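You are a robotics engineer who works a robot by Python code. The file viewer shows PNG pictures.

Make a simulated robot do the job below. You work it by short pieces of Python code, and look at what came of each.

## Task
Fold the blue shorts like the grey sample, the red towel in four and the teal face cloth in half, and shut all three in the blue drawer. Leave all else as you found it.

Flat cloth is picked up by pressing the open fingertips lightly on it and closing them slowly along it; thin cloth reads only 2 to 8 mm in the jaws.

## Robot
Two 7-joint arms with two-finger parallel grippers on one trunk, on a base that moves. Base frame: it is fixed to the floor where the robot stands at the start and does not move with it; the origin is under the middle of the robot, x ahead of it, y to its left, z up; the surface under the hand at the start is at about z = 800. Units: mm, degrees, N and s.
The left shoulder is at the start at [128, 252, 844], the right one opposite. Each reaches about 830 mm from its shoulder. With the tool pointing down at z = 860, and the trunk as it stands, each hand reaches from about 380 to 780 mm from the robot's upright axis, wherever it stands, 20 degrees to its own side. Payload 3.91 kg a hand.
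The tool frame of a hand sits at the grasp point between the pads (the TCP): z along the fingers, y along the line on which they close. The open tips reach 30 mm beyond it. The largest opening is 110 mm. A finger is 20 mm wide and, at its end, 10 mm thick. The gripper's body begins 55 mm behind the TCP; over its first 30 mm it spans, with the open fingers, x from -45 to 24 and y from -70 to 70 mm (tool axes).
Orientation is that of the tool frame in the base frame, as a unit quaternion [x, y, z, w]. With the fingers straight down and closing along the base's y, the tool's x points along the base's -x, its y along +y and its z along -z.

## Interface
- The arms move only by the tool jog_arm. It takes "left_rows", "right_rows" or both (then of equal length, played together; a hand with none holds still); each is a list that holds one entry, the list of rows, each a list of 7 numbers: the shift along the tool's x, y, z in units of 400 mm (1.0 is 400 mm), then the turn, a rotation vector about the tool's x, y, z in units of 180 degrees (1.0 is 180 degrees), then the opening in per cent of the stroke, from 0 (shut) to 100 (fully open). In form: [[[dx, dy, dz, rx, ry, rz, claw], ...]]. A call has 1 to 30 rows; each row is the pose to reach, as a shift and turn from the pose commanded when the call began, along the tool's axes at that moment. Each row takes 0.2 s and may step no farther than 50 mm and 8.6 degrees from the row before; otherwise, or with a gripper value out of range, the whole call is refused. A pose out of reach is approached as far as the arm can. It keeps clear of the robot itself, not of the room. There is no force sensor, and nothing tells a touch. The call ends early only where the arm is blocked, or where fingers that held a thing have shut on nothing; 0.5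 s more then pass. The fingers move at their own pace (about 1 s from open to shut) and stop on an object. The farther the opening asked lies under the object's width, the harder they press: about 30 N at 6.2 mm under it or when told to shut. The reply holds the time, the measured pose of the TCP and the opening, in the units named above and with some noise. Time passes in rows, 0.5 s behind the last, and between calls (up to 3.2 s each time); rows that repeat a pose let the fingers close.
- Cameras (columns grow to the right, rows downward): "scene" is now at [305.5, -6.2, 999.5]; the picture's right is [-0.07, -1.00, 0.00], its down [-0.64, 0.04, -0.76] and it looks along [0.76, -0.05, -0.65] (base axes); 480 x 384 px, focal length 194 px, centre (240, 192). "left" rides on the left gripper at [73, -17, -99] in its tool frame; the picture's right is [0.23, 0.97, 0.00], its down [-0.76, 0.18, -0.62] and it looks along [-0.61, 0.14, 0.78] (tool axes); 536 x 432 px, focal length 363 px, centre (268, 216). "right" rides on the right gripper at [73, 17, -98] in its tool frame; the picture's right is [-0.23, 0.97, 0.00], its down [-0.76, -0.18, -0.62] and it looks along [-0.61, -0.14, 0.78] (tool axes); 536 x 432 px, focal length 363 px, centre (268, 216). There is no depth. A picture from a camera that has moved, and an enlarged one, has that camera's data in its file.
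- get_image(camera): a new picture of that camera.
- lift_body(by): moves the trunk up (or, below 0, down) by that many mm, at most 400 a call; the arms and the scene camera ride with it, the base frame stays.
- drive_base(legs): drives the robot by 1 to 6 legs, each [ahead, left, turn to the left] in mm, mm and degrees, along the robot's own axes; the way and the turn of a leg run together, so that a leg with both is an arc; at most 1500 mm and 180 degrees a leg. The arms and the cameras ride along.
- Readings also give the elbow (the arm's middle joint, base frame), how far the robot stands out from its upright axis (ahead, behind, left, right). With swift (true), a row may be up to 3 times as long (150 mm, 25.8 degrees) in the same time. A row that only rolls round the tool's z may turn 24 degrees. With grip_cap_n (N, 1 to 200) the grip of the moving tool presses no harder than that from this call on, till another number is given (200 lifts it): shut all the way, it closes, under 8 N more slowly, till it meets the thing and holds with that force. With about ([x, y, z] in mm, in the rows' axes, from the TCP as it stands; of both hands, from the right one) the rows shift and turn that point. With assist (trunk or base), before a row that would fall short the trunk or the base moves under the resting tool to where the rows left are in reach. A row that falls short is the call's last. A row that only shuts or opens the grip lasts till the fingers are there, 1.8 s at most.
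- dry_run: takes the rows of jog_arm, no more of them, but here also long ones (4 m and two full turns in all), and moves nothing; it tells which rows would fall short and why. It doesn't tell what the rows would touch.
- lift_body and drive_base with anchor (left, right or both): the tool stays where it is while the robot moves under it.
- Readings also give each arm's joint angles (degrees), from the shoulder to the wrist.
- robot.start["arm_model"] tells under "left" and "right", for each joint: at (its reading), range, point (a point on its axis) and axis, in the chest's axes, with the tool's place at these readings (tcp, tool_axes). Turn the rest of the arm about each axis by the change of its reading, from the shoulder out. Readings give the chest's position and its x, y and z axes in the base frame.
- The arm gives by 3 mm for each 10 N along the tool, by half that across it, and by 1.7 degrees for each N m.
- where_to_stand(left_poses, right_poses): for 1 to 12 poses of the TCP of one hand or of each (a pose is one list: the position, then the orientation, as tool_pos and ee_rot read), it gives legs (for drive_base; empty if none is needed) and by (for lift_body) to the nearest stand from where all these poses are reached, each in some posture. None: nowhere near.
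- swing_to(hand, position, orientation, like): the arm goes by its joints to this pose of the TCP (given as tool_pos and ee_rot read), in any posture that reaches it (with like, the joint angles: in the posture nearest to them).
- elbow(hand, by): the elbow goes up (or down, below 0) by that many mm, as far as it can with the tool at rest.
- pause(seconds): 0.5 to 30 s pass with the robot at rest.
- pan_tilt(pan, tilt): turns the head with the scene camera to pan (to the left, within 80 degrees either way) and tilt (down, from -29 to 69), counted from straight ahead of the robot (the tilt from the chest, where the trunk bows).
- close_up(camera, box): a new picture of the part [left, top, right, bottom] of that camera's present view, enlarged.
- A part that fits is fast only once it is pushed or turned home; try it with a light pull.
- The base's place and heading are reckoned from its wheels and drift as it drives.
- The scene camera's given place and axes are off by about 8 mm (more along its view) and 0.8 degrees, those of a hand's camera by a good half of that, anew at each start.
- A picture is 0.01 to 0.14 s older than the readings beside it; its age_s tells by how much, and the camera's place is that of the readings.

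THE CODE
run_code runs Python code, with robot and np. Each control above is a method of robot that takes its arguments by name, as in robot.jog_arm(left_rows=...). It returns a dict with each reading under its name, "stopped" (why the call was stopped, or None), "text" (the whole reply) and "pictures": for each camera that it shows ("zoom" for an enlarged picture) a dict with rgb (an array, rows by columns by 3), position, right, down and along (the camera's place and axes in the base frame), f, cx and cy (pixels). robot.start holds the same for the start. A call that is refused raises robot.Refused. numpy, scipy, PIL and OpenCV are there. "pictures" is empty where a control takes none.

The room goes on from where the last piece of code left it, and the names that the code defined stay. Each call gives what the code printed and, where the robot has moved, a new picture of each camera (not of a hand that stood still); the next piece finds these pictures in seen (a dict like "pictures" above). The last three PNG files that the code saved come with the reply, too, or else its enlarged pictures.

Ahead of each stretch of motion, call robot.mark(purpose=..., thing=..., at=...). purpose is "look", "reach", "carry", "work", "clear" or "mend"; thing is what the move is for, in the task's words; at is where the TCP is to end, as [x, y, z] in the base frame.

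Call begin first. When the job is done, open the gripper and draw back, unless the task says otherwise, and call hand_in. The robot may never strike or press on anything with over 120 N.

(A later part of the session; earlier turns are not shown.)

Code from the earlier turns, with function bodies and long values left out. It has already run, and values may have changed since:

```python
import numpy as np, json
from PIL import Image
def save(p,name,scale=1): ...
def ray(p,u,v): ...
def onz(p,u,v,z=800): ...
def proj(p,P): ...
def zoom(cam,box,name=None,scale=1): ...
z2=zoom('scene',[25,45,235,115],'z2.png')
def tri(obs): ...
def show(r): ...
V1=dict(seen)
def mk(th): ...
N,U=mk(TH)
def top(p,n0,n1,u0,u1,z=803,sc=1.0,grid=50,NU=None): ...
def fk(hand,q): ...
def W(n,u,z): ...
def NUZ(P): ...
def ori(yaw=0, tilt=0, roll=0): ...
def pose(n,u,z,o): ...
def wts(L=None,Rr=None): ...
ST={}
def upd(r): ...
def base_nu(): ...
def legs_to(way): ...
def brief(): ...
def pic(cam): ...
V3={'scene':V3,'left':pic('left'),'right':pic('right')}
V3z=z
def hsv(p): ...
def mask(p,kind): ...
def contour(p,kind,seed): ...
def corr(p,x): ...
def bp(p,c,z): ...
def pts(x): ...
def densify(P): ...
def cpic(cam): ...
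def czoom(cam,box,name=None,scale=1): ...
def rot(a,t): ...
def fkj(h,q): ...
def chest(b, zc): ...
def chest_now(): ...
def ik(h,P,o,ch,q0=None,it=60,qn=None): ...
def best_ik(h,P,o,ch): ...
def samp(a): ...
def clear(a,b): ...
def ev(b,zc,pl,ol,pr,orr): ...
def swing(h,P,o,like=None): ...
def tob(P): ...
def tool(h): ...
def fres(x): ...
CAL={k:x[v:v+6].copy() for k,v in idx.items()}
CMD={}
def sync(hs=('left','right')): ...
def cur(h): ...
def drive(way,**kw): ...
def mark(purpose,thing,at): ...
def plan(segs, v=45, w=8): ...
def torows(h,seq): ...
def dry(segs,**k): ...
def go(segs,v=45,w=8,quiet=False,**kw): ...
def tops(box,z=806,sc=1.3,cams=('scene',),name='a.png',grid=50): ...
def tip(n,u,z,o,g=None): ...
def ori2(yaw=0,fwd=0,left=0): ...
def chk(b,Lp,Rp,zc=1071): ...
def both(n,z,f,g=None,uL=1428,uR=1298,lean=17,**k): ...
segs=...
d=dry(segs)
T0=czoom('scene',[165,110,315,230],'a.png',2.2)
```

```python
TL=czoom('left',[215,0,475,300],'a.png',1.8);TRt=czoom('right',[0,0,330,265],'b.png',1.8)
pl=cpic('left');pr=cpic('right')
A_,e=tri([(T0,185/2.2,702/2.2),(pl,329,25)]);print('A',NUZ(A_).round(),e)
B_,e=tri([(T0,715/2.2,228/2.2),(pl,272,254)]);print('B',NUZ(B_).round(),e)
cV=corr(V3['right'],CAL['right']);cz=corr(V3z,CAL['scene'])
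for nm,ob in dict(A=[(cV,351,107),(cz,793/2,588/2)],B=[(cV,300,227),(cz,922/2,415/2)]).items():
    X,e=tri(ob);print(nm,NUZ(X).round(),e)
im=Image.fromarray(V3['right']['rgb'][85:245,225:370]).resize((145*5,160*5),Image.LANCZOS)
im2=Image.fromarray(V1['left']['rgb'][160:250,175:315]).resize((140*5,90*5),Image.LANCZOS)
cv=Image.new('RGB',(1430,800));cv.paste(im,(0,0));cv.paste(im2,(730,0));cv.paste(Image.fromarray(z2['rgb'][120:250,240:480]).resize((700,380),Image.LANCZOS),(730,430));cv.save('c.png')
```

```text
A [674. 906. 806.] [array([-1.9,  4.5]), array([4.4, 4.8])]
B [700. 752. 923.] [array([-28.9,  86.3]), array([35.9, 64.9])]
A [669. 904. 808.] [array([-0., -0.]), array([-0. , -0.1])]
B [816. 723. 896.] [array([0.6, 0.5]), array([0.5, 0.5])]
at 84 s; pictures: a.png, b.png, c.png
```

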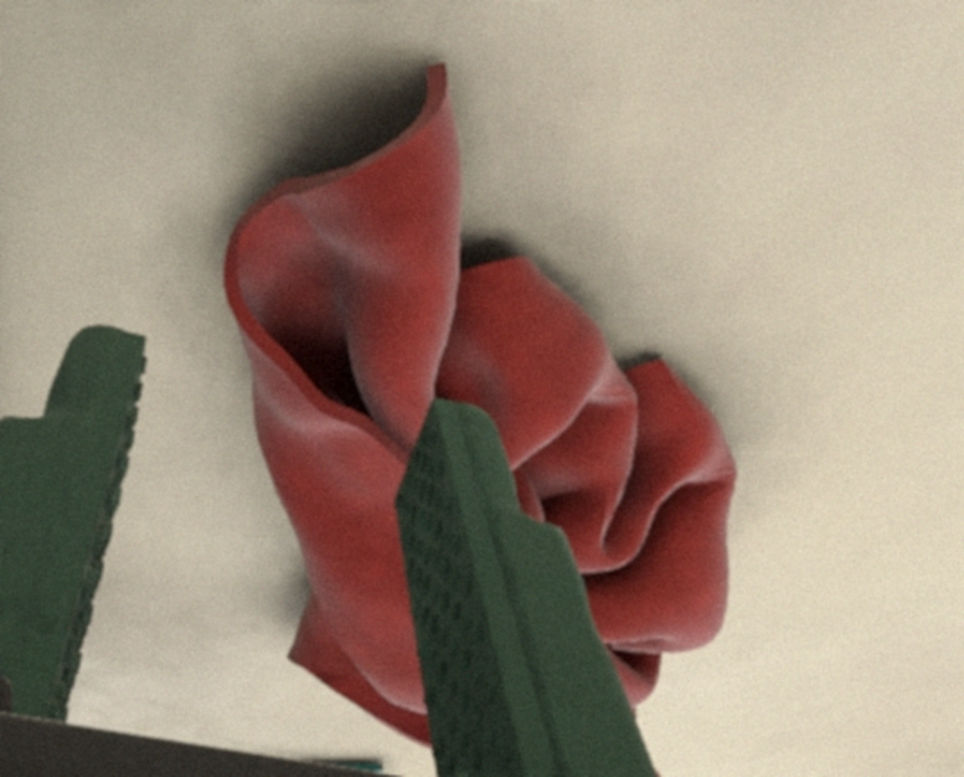

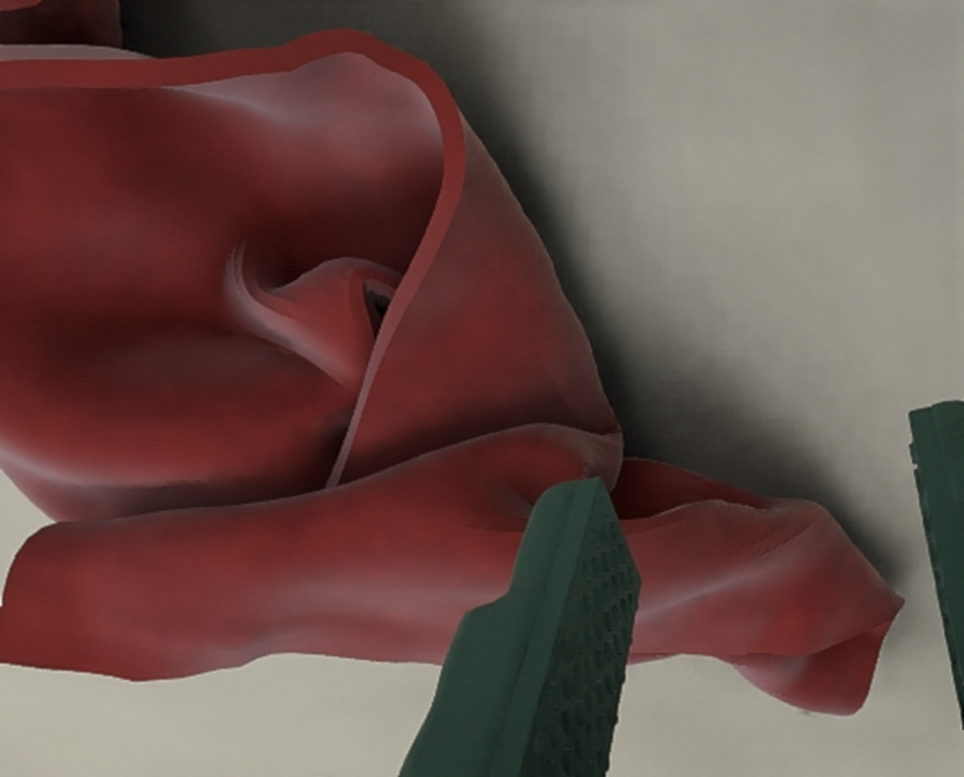

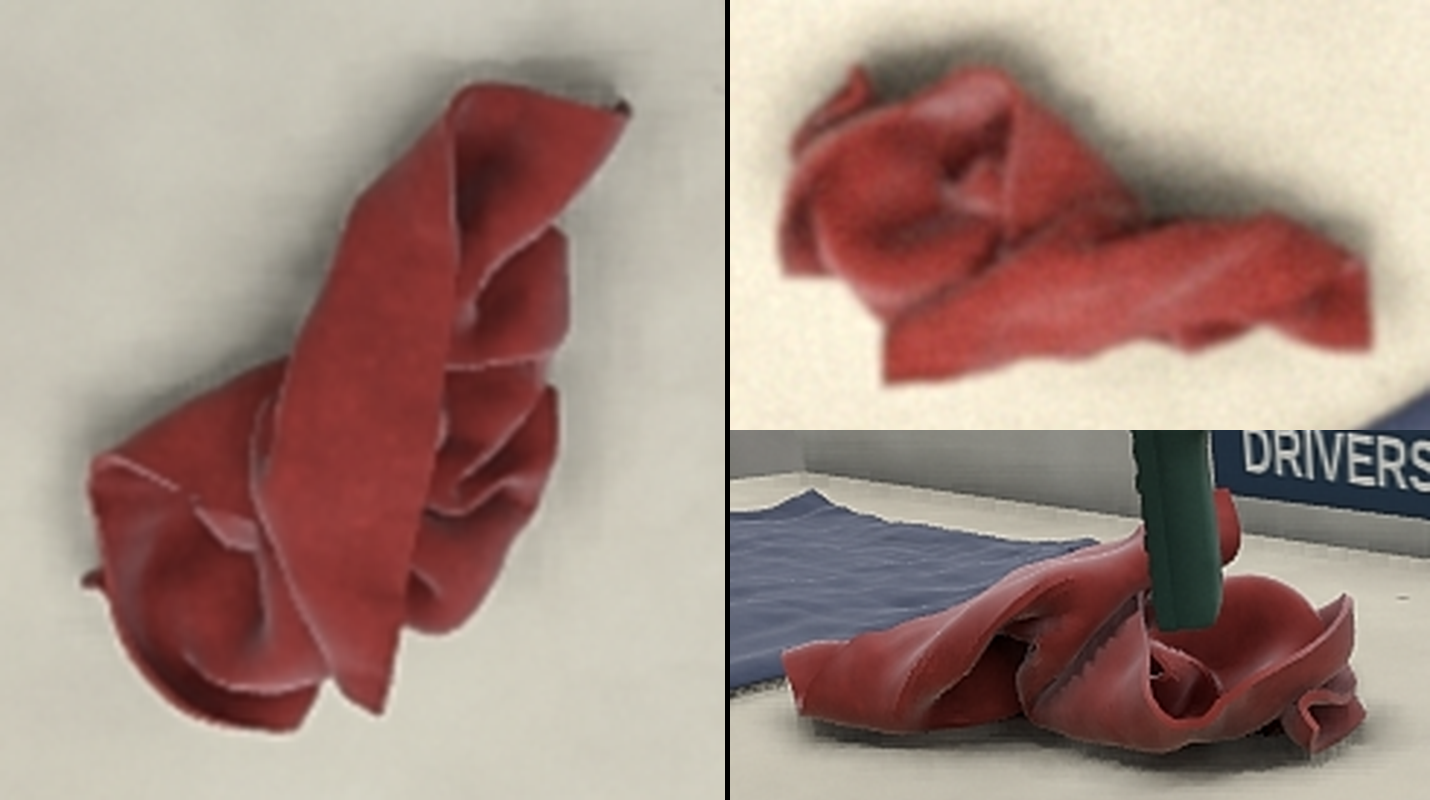

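```python
def o3(yaw,tilt,roll=0): return ori(yaw,tilt,roll)
mark("reach","red towel, two corners",(810,715,965))
oA=ori(-90,30);oB=ori(138,20)
segs=[dict(left=tip(660,900,900,ori(-90,24),60),right=tip(720,690,950,ori(112,18),56)),dict(left=tip(673,905,860,oA,62),right=tip(808,730,940,oB,60))]
chk(base_nu(),tip(673,882,803,oA),tip(800,738,870,oB))
d=dry(segs)
if 'every row is in reach' in d['text']: r=go(segs)
T1=czoom('scene',[165,110,315,230],'a.png',2.2)
```

```text
[203.94240874 795.79016953  -0.5       ] left [ 98.  45. -72. 114.  87. -70. -26.] err 0 mg 30 elb [ 522. 1260.  965.] wr [673. 992. 994.]
  [203.94240874 795.79016953  -0.5       ] right [121.  12. -84.  55. 105. -96. -94.] err 0 mg 19 elb [ 610.  503. 1056.] wr [ 856.  688. 1077.]
  clear 264
DRY 7 every row is in reach
left [672.7 921.4 886.7] dev [-0.3  1.4  0.7] ang 0.1 open 60.4 q [103.  48. -68. 116.  94. -75. -26.]
right [815.5 725.3 968.4] dev [-0.1  2.1  0.2] ang 0.2 open 59.3 q [ 126.   10.  -80.   50.  107. -103.  -95.]
at 86 s; pictures: scene, right, left, a.png
```

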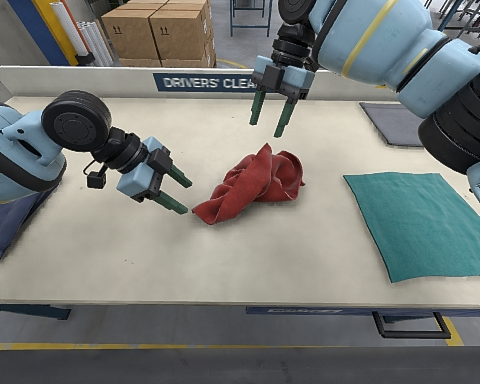

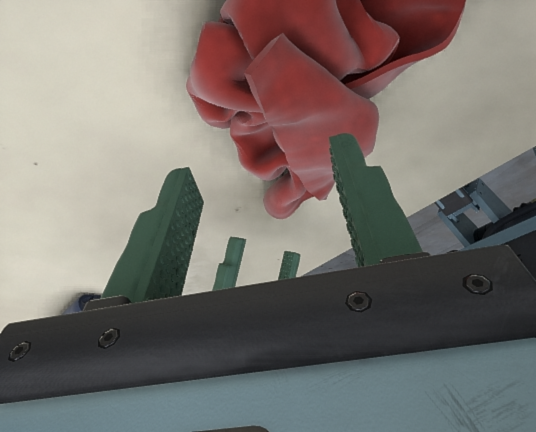

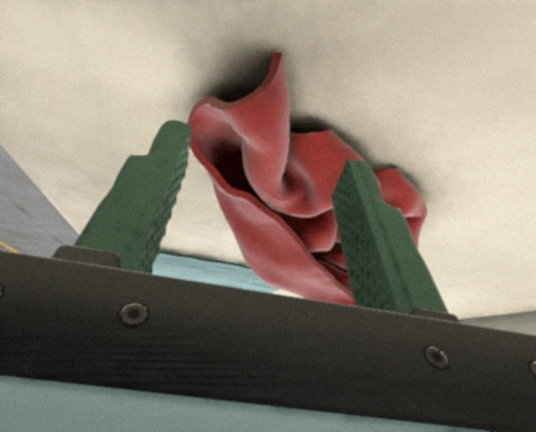

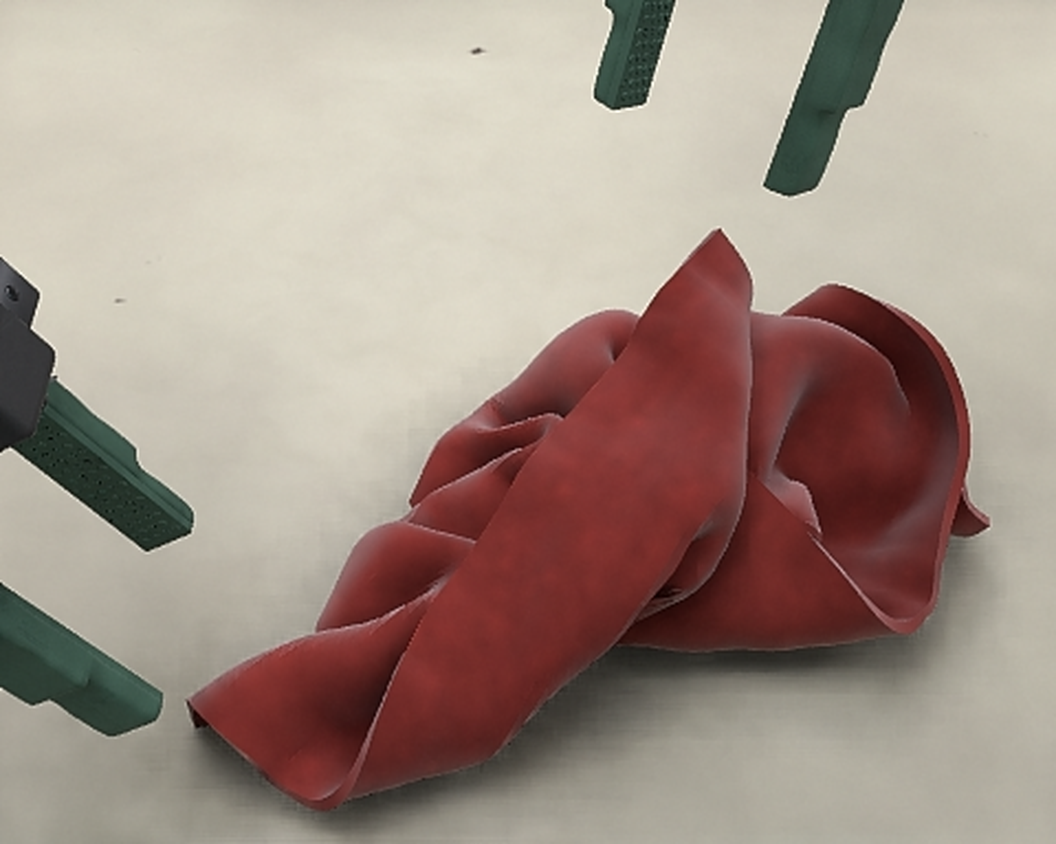

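```python
pl2=cpic('left');pr2=cpic('right')
ZR=czoom('right',[180,0,420,193],'a.png',1.8);ZL=czoom('left',[160,30,380,230],'b.png',1.8)
print('A',NUZ(tri([(T1,190/2.2,705/2.2),(pl2,278,53),(pl,329,25)])[0]).round())
for px in((283,34),(247,74),(262,50)):
    X,e=tri([(T1,719/2.2,230/2.2),(pr2,*px)]);print('B',px,NUZ(X).round(),e)
X,e=tri([(T1,750/2.2,282/2.2),(pr2,283,34)]);print('B2',NUZ(X).round(),e)
print(proj(pr2,W(816,723,896)),proj(T1,W(816,723,896))*2.2)
```

```text
A [673. 907. 805.]
B (283, 34) [819. 709. 892.] [array([11.7,  5.1]), array([-18.4,  15.6])]
B (247, 74) [821. 720. 896.] [array([-1.3, -0.7]), array([ 2.1, -1.6])]
B (262, 50) [822. 714. 892.] [array([5.1, 2.6]), array([-8.1,  6.7])]
B2 [811. 705. 879.] [array([1.3, 0.6]), array([-2. ,  1.6])]
[253.25188423  82.32056967] [707.66078023 237.1900838 ]
at 86 s; pictures: a.png, b.png
```

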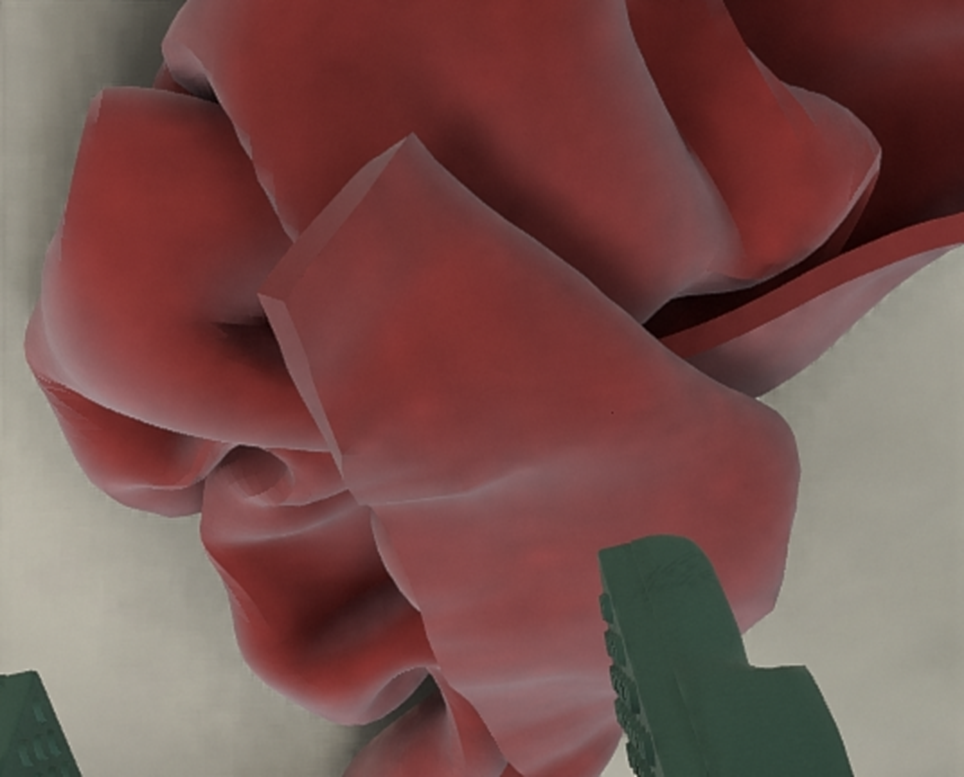

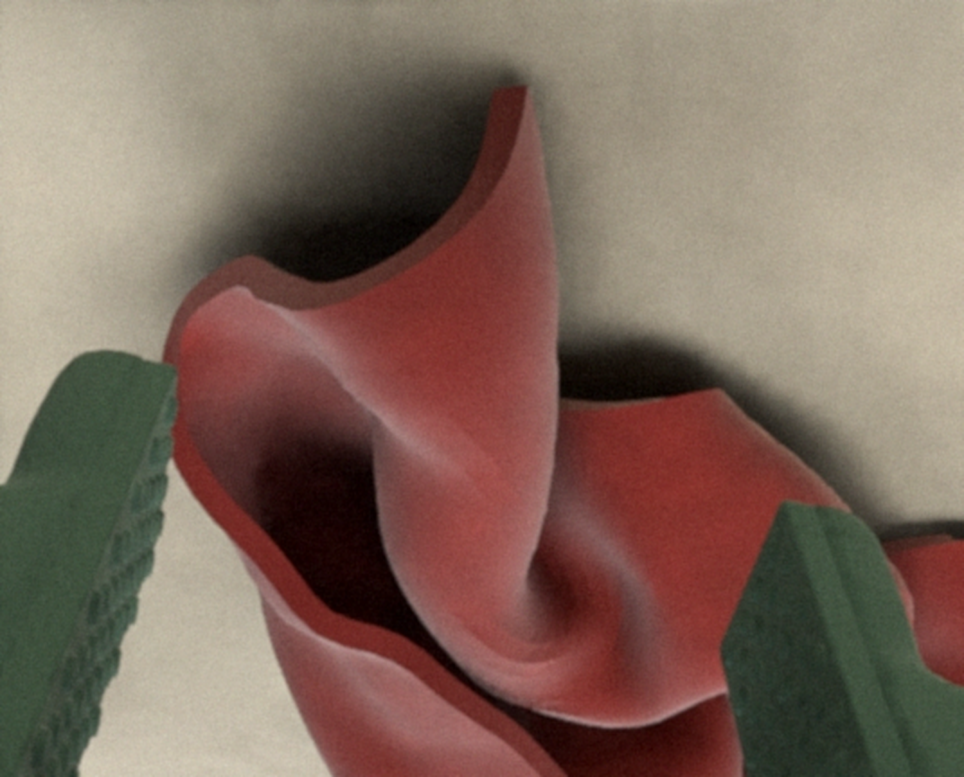

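```python
mark("reach","red towel, two corners",(808,723,900))
r=go([dict(left=tip(672,893,825,oA,54),right=tip(805,727,897,oB,52),n=2),dict(left=tip(672,881,808,oA),right=tip(801,731,871,oB),n=2)])
T2=czoom('scene',[165,110,315,230],'a.png',2.2)
```

```text
left [671.4 896.6 835.1] dev [-0.6  0.6  1.1] ang 0.1 open 54.3 q [ 99.  44. -73. 114.  88. -70. -25.]
right [807.8 725.6 900.7] dev [-0.8  1.4  1.5] ang 0.2 open 52.1 q [121.  13. -84.  56. 106. -96. -94.]
at 88 s; pictures: scene, right, left, a.png
```

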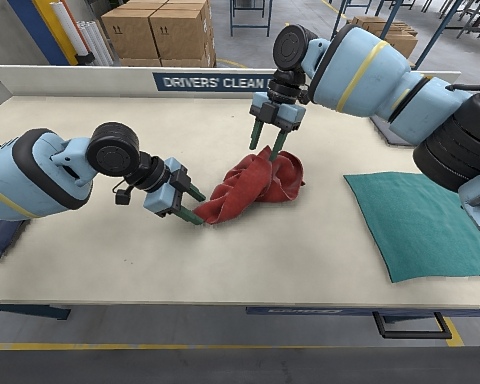

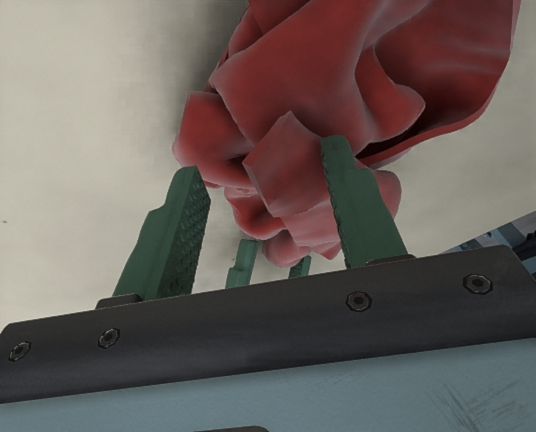

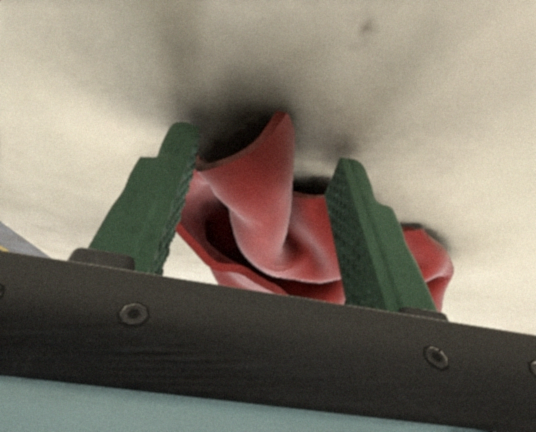

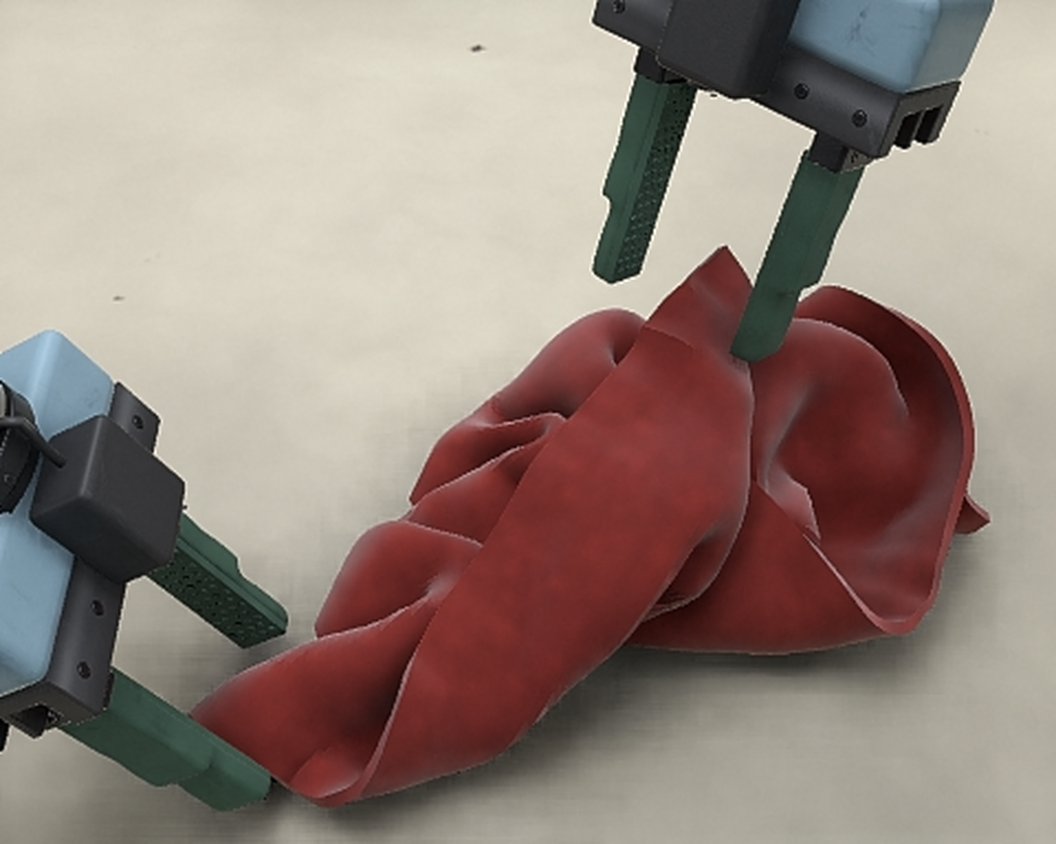

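```python
def intool(h,X): P,o=tool(h);return o.inv().apply(X-P)
pr=cpic('right')
for a_,b_ in(((724,246),(243,163)),((645,325),(272,217))):
    X,e=tri([(T2,a_[0]/2.2,a_[1]/2.2),(pr,*b_)]);print(NUZ(X).round(),intool('right',X).round(),e)
mark("work","red towel, grip two corners",(808,723,897))
r=go([dict(left=tip(673,881,807,oA,0),right=tip(802,732,867,oB,0),n=6),dict(left=(None,None,0),right=(None,None,0),n=2)])
T3=czoom('scene',[165,110,315,230],'a.png',2.2)
```

```text
[821. 717. 887.] [19. -2.  7.] [array([-0.9, -0.6]), array([ 2. , -1.5])]
[785. 747. 882.] [-23.  -1.  28.] [array([-0.8, -0.6]), array([ 1.3, -1. ])]
left [672.5 896.8 833.7] dev [-0.5  0.8  0.7] ang 0.1 open 4.6 q [ 99.  44. -73. 114.  88. -70. -25.]
right [808.4 725.9 896.3] dev [-1.2  0.8  1.1] ang 0.1 open 2.7 q [121.  13. -83.  56. 105. -96. -94.]
at 96 s; pictures: scene, right, left, a.png
```

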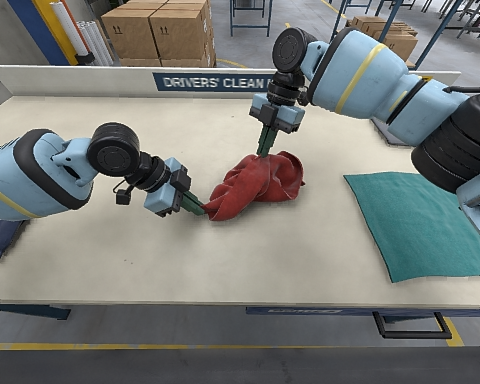

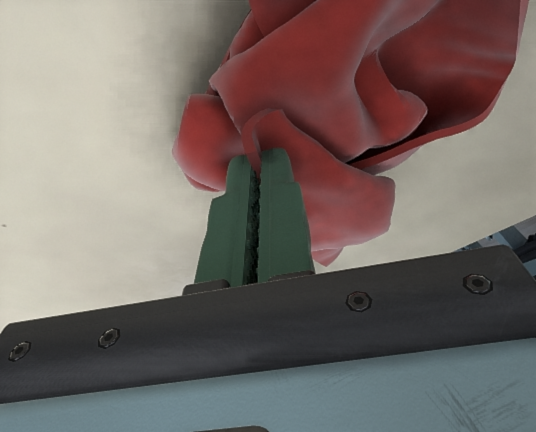

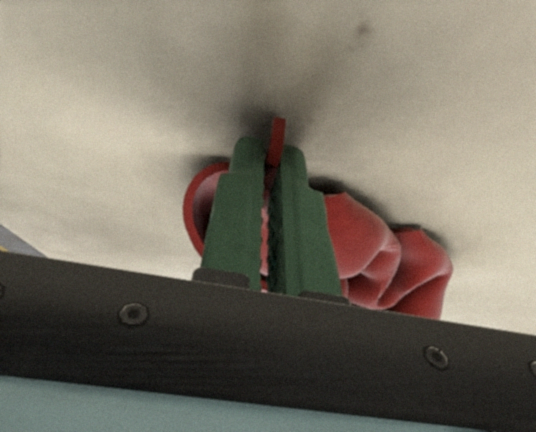

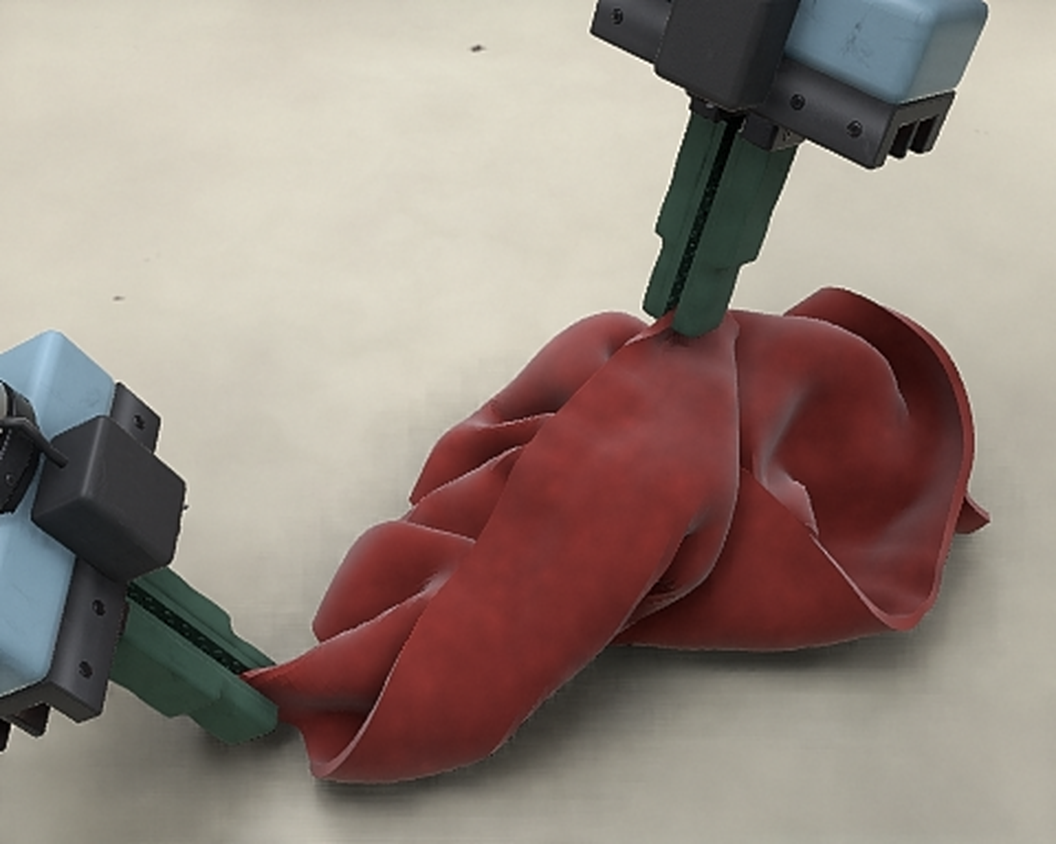

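```python
mark("work","red towel, lift and shake out",(700,800,1130))
segs=[dict(left=tip(680,885,880,ori2(-90,3,-24)),right=tip(785,722,915,ori(130,18)),n=3),
      dict(left=tip(700,903,990,ori2(-90,15,-14)),right=tip(740,695,995,ori2(105,12,12)),n=4),
      dict(left=tip(715,915,1110,ori2(-90,30,-8)),right=tip(715,685,1110,ori2(90,30,8)),n=4)]
d=dry(segs)
if 'every row is in reach' in d['text']: r=go(segs)
```

```text
DRY 11 every row is in reach
left [ 699.1  920.5 1136.9] dev [-1.   1.3  1.2] ang 0.3 open 4.6 q [ 139.   35.  -66.  110.   88. -102.  -16.]
right [ 699.1  682.7 1136.8] dev [-1.1  1.9  1.1] ang 0.1 open 2.7 q [148.  36. -78. 110.  93. -93. -16.]
at 99 s; pictures: scene, right, left
```

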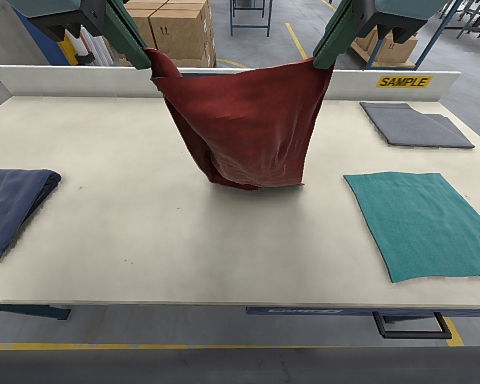

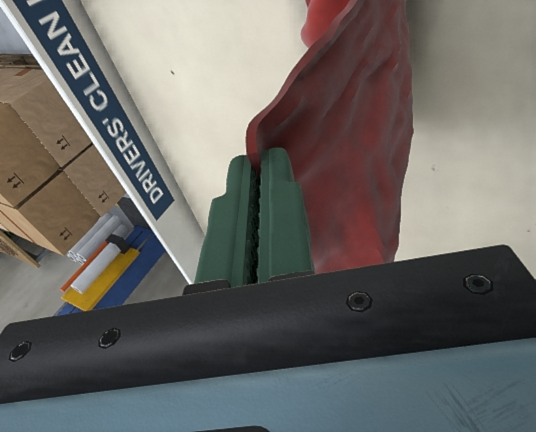

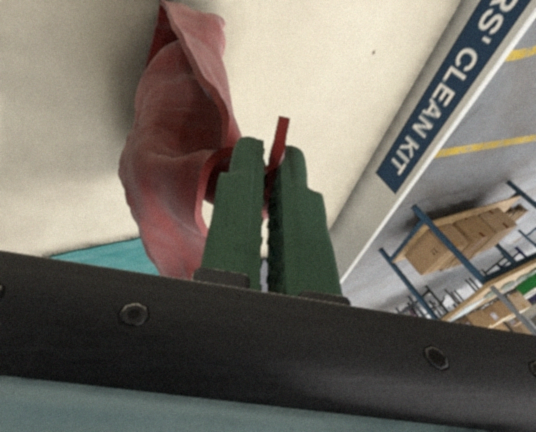

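```python
H0=czoom('scene',[125,25,355,209],'a.png',2.2)
mark("work","red towel, lift and shake out",(700,800,1310))
r=upd(robot.lift_body(by=175));sync();brief();print(r['text'][-120:])
H1=czoom('scene',[90,0,390,300],'b.png',2.2)
```

```text
t 102.7 base [204.  796.2  -0.5] out [520.0, 280.0, 460.0, 460.0] chest [ 202.  798. 1250.] bow 10.9 travel [-499.0, 15.0]
  left [ 701.7  920.5 1309. ] open 4.6 q [106.6, 28.4, -56.5, 100.0, 74.9, -106.5, -27.1] elb [ 523. 1184. 1293.]
  right [ 701.   681.8 1309.9] open 2.7 q [110.0, 28.3, -61.2, 99.0, 77.5, -103.0, -26.1] elb [ 518.  409. 1309.]
1]
chest axes: [[0.7599, -0.6217, -0.1899], [0.6332, 0.774, 0.0], [0.1469, -0.1202, 0.9818]]
head pan, tilt: [0.0, 51.9]
at 103 s; pictures: scene, right, left, a.png, b.png
```

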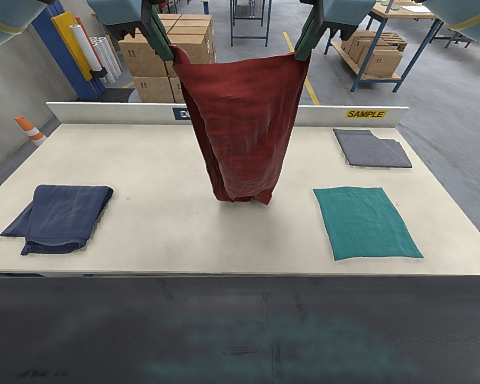

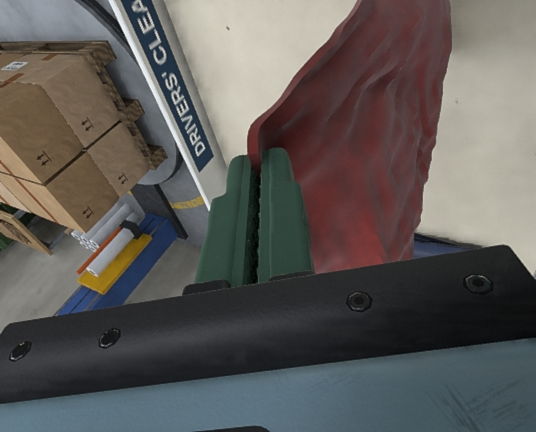

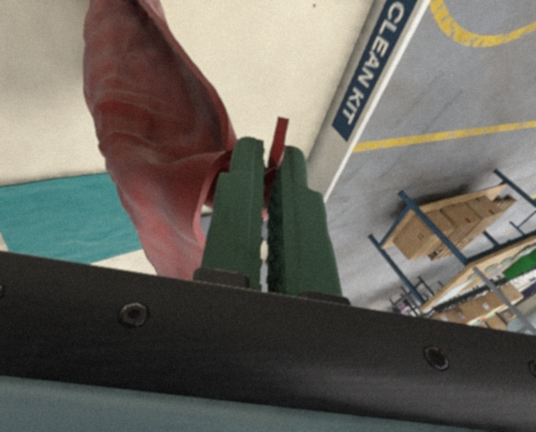

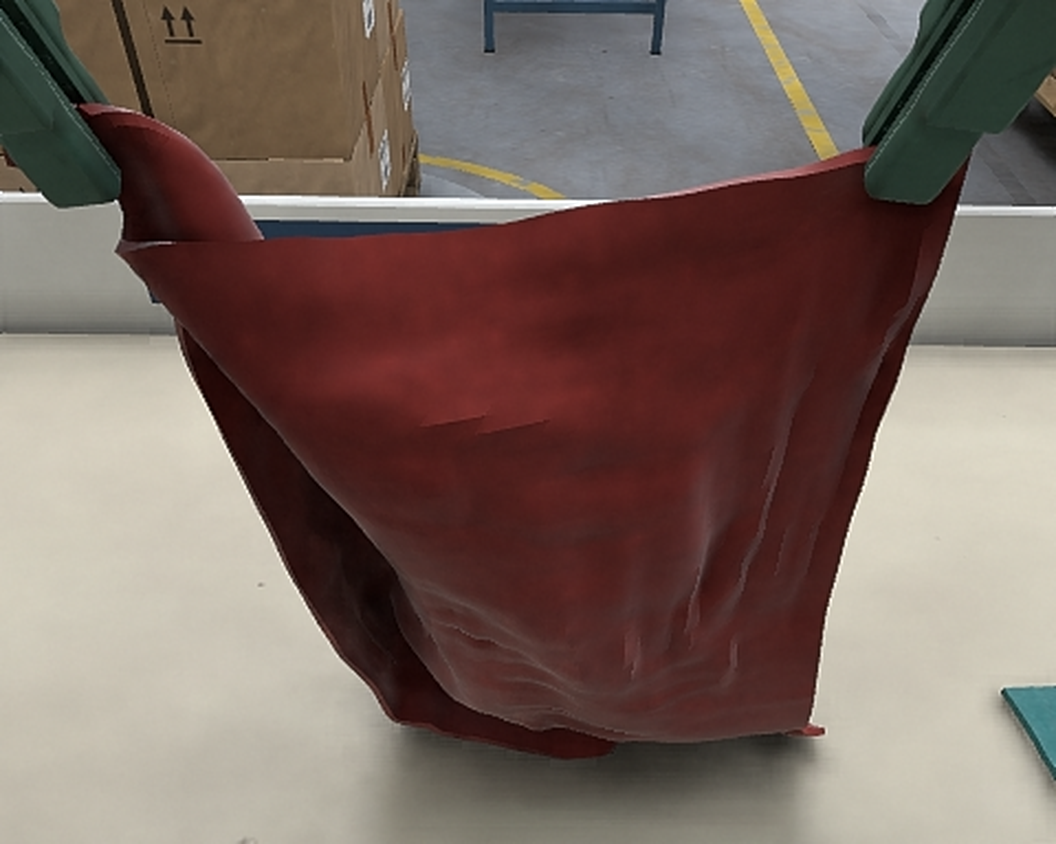

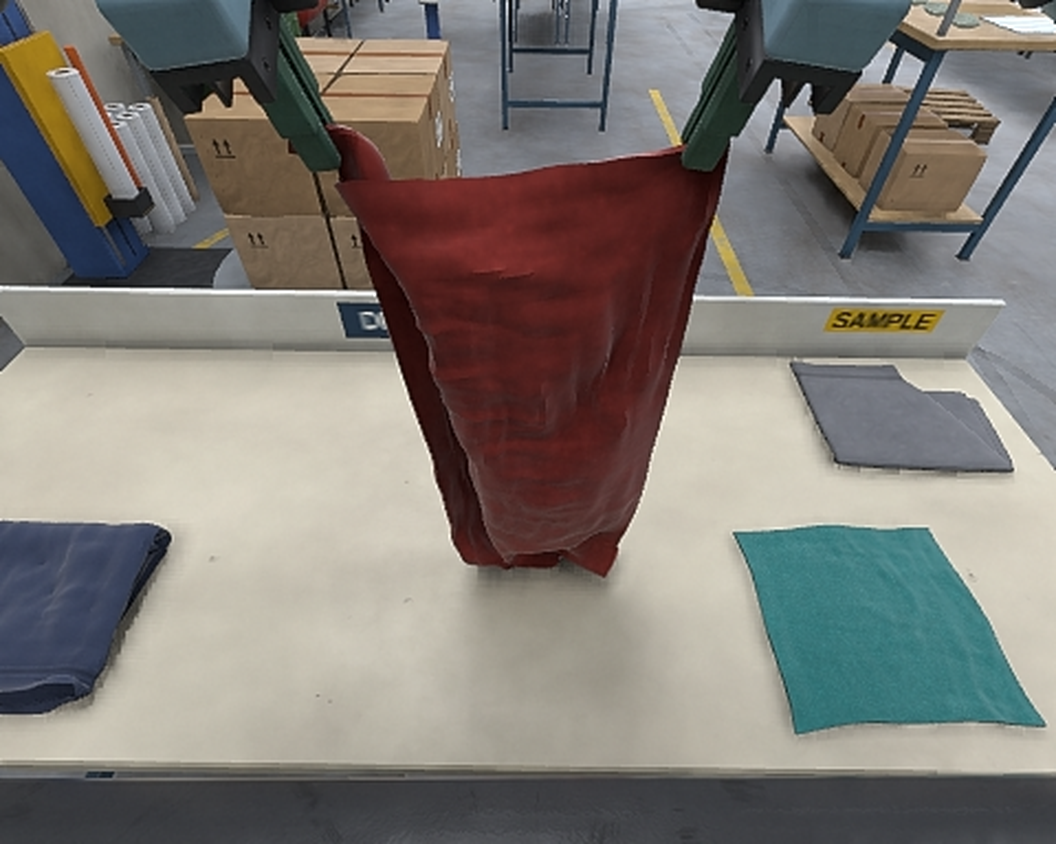

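```python
print(NUZ(CMD['left'][0]+30*CMD['left'][1].apply([0,0,1])),NUZ(CMD['right'][0]+30*CMD['right'][1].apply([0,0,1])))
segs=[]
for t in np.linspace(0,1,7)[1:]:
    segs.append(dict(left=tip(717,916+18*t,1283+85*t,ori2(-90+180*t,30+10*t,-8-42*t)),right=tip(717,685-12*t,1283+85*t,ori2(90,30+18*t,8+4*t))))
q=np.array(ST['left_joint angles']);q2=np.array(ST['right_joint angles'])
for s_ in segs:
    a=ik('left',W(*s_['left'][0]),s_['left'][1],chest_now(),q);q=a['q'];c=ik('right',W(*s_['right'][0]),s_['right'][1],chest_now(),q2);q2=c['q'];print(q.round(),round(a['err']),q2.round(),round(c['err']))
d=dry(segs)
```

```text
[ 716.48831302  916.39057007 1283.24327757] [ 715.79898323  685.88917685 1284.15285747]
[124.  38. -79. 101.  91. -84.   2.] 0 [127.  34. -83. 100.  89. -86. -24.] 0
[120.  41. -73. 102.  92. -81.  28.] 0 [128.  35. -82. 101.  87. -86. -24.] 0
[116.  44. -67. 102.  94. -77.  54.] 0 [128.  36. -80. 103.  85. -85. -25.] 0
[111.  46. -61. 101.  97. -75.  79.] 0 [128.  36. -79. 104.  84. -85. -25.] 0
[107.  46. -56.  99. 101. -72. 103.] 0 [128.  37. -78. 104.  82. -84. -25.] 0
[105.  48. -53.  97. 106. -68. 126.] 0 [128.  38. -76. 105.  80. -84. -26.] 0
DRY 24 every row is in reach
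at 105 s; pictures: scene
```

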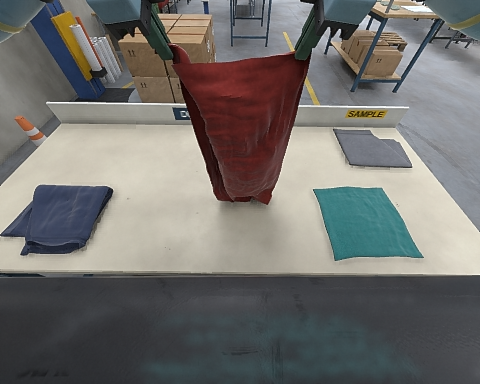

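```python
mark("work","red towel, untwist and draw the edge straight",(705,803,1385))
r=go(segs)
H2=czoom('scene',[90,0,390,300],'b.png',2.2)
```

```text
left [ 702.6  956.3 1384.6] dev [-2.  -0.7  1.8] ang 0.8 open 4.6 q [ 93.  38. -33.  98.  95. -82. 129.]
right [ 693.9  667.1 1389.8] dev [-1.2  0.3  2.2] ang 0.3 open 2.7 q [116.  34. -60. 105.  72. -95. -28.]
at 110 s; pictures: scene, right, left, b.png
```

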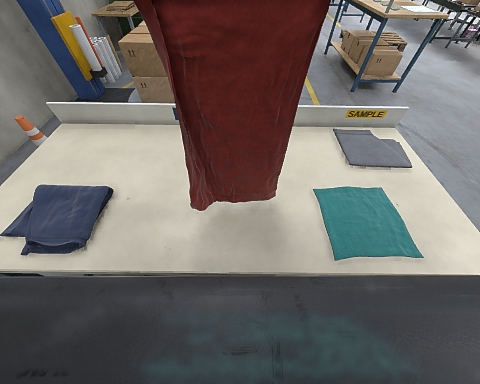

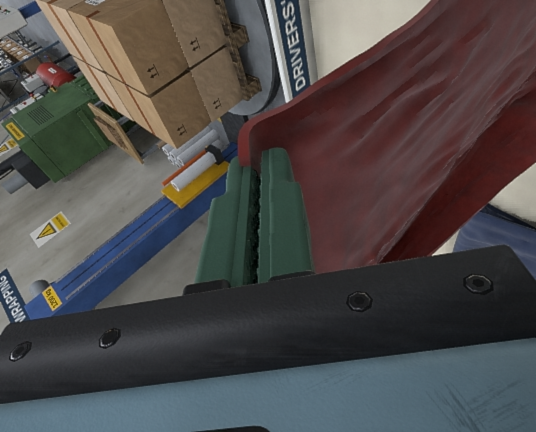

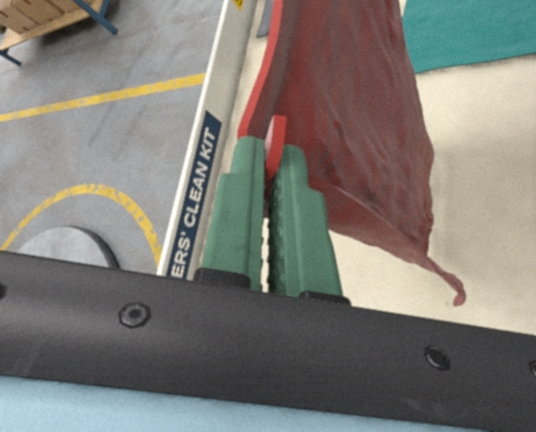

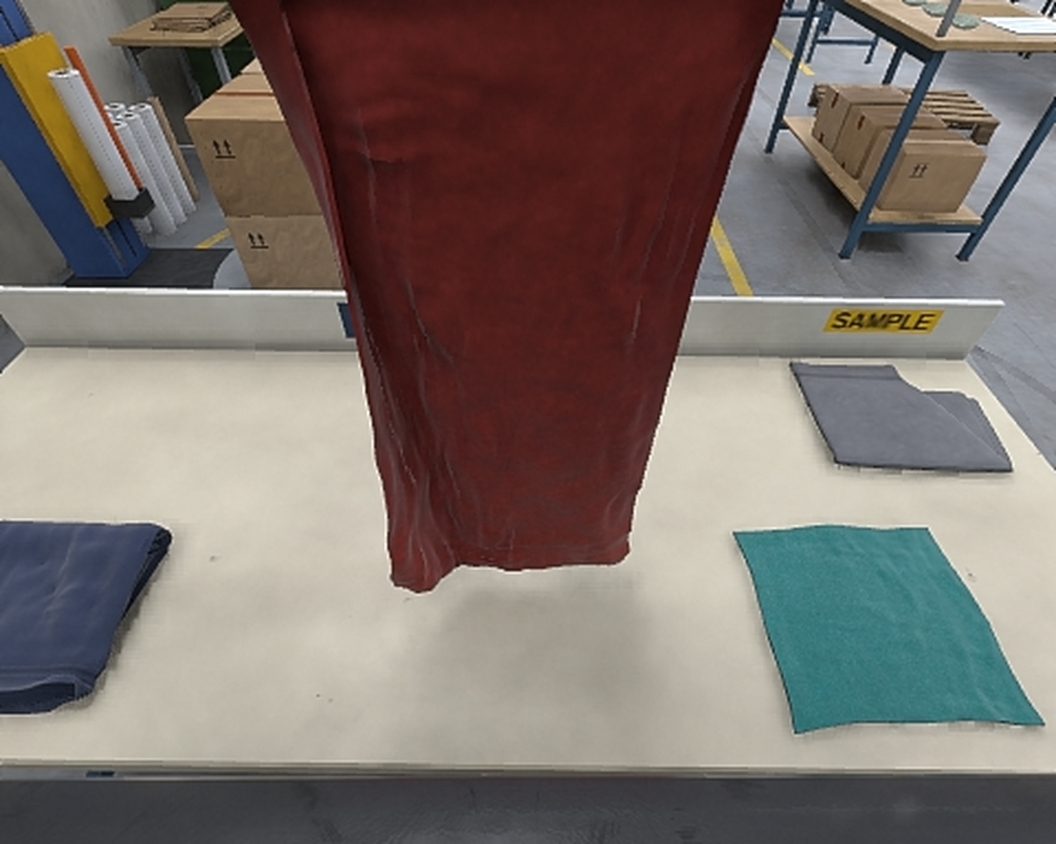

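```python
pl=cpic('left');ps=cpic('scene')
ZL=czoom('left',[200,60,500,330],'a.png',1.8)
for a_ in((392,583),(420,592)):
    X,e=tri([(H2,a_[0]/2.2,a_[1]/2.2),(pl,460,304)]);print(NUZ(X).round(),e)
def onn(p,u,v,n):
    o,d=ray(p,u,v);return o+d*(n-o@N)/(d@N)
for n_ in(700,720,740):print(n_,NUZ(onn(H2,628/2.2,560/2.2,n_)).round(),NUZ(onn(H2,520/2.2,570/2.2,n_)).round(),NUZ(onn(H2,783/2.2,0,n_)).round(),NUZ(onn(H2,285/2.2,0,n_)).round())
zz=czoom('scene',[175,165,295,235],'b.png',2)
```

```text
[669. 946. 867.] [array([ 0.3, -0.2]), array([0.3, 0.6])]
[676. 932. 825.] [array([-4. ,  1.8]), array([-3.3, -7.2])]
700 [700. 665. 866.] [700. 797. 846.] [ 700.  660. 1355.] [ 700.  911. 1355.]
720 [720. 658. 838.] [720. 797. 816.] [ 720.  653. 1353.] [ 720.  917. 1352.]
740 [740. 652. 809.] [740. 797. 787.] [ 740.  646. 1350.] [ 740.  923. 1349.]
at 112 s; pictures: a.png, b.png
```

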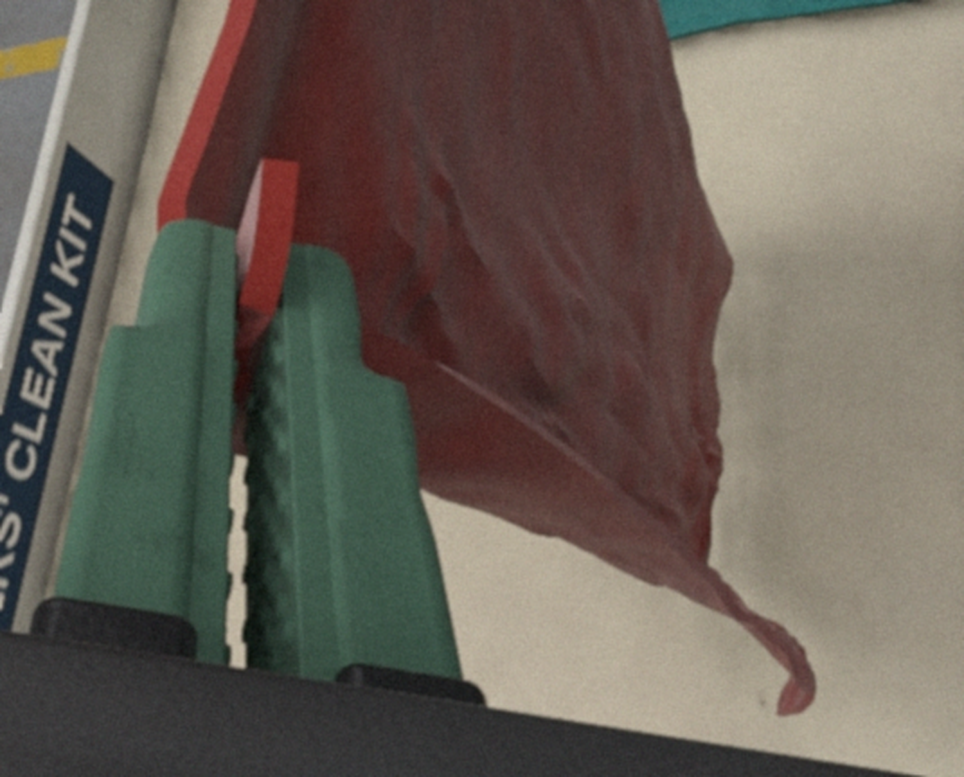

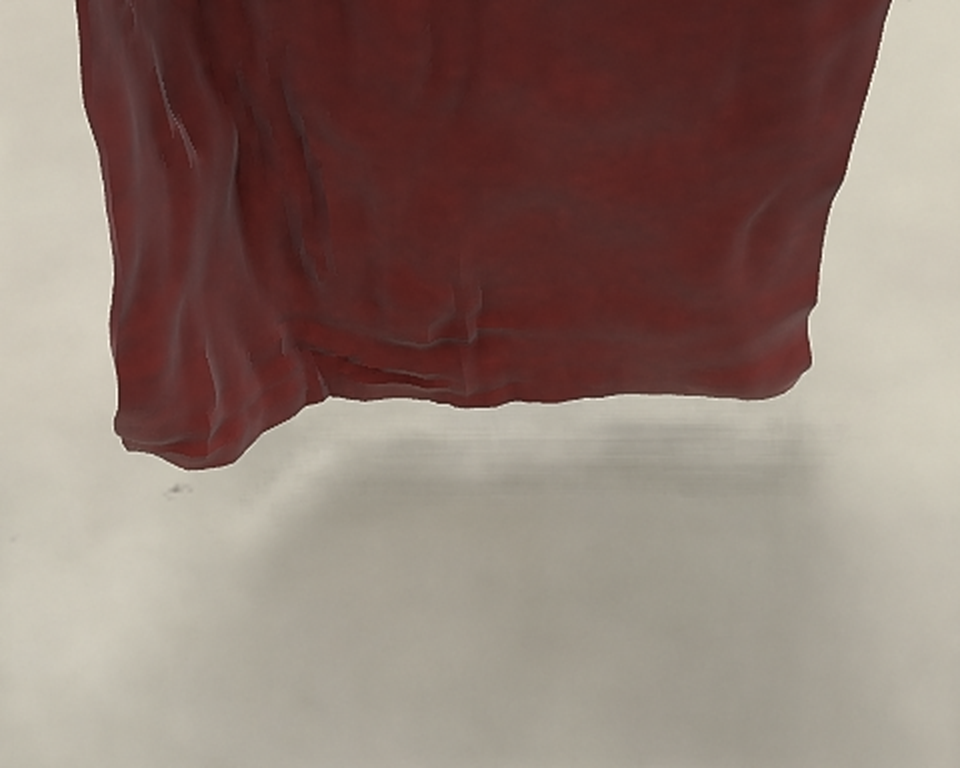

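```python
mark("work","red towel, lay its lower half flat",(790,803,1080))
b=base_nu();r=drive([(b[0]-140,b[1]+30,0)]);brief()
def tipnow(h): return NUZ(CMD[h][0]+30*CMD[h][1].apply([0,0,1]))
print(tipnow('left'),tipnow('right'))
def tw(n,z,fl,fr,yl=70,ll=-50,uL=968,uR=704,g=None): return dict(left=tip(n,uL,z,ori2(yl,fl,ll),g),right=tip(n,uR,z,ori2(90,fr,12),g))
segs=[dict(tw(585,1320,28,36,78),n=3),dict(tw(630,1260,22,30,70),n=3),dict(tw(700,1160,20,30,68),n=4),dict(tw(755,1075,22,32,68),n=4)]
d=dry(segs)
```

```text
t 113.8 base [ 65.3 826.6   0.2] out [530.0, 280.0, 530.0, 490.0] chest [  60.  827. 1251.] bow 10.7 travel [-500.0, 15.0]
  left [ 561.1  988.5 1385.8] open 4.6 q [92.9, 38.4, -33.1, 97.6, 94.9, -81.5, 129.4] elb [ 353. 1272. 1235.]
  right [ 553.7  699.2 1390.6] open 2.7 q [116.2, 33.8, -59.8, 105.0, 72.1, -94.9, -28.4] elb [ 357.  411. 1339.]
[ 573.61500708  965.44409768 1371.27170227] [ 575.51317168  705.59955727 1371.04067112]
DRY 14 every row is in reach
at 114 s; pictures: scene, right, left
```

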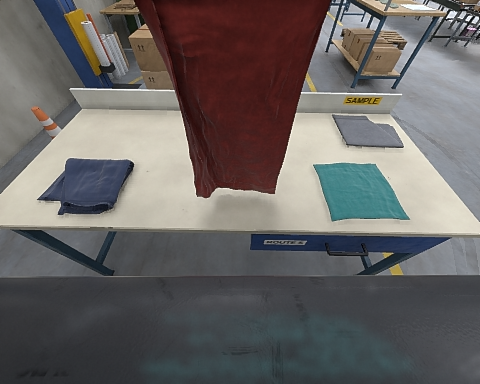

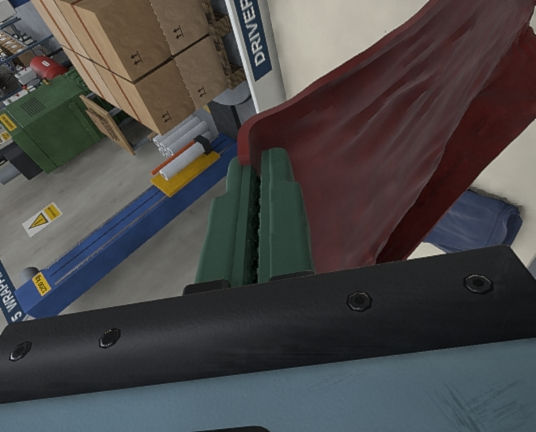

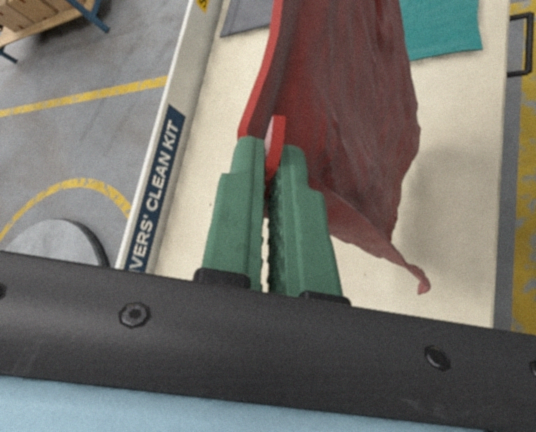

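```python
segs=[dict(tw(578,1325,32,40,80),n=2),dict(tw(628,1285,26,34,72),n=3),dict(tw(695,1200,22,30,68),n=3),dict(tw(755,1075,22,32,68),n=5)]
r=go(segs)
H3=czoom('scene',[140,90,340,250],'b.png',2)
if not r['stopped']:
    mark("work","red towel, lay its lower half flat",(890,835,1100))
    b=base_nu();r=drive([(b[0]+150,b[1],0)]);brief()
H4=czoom('scene',[140,110,340,270],'a.png',2)
tops((450,1000,550,1150),name='c.png',z=804,sc=1.5)
```

```text
left [ 747.8  989.  1092.5] dev [ 0.1 -1.9 -0.4] ang 0.3 open 4.6 q [ 83.  17. -39.  37.  91. -77.  64.]
right [ 739.6  699.  1099.3] dev [ 0.2  1.3 -0.6] ang 0.5 open 2.7 q [ 91.  22. -70.  67.  64. -69. -50.]
t 122.4 base [211.4 825.4  -0.3] out [730.0, 280.0, 400.0, 430.0] chest [ 207.  827. 1251.] bow 10.7 travel [-500.0, 14.0]
  left [ 895.   988.8 1092.5] open 4.6 q [83.0, 16.8, -39.0, 37.0, 91.4, -76.6, 64.0] elb [ 544. 1156. 1171.]
  right [ 886.4  697.8 1099.6] open 2.7 q [91.3, 21.9, -70.4, 66.9, 63.6, -68.9, -50.2] elb [ 543.  476. 1205.]
at 123 s; pictures: scene, right, left, b.png, a.png, c.png
```

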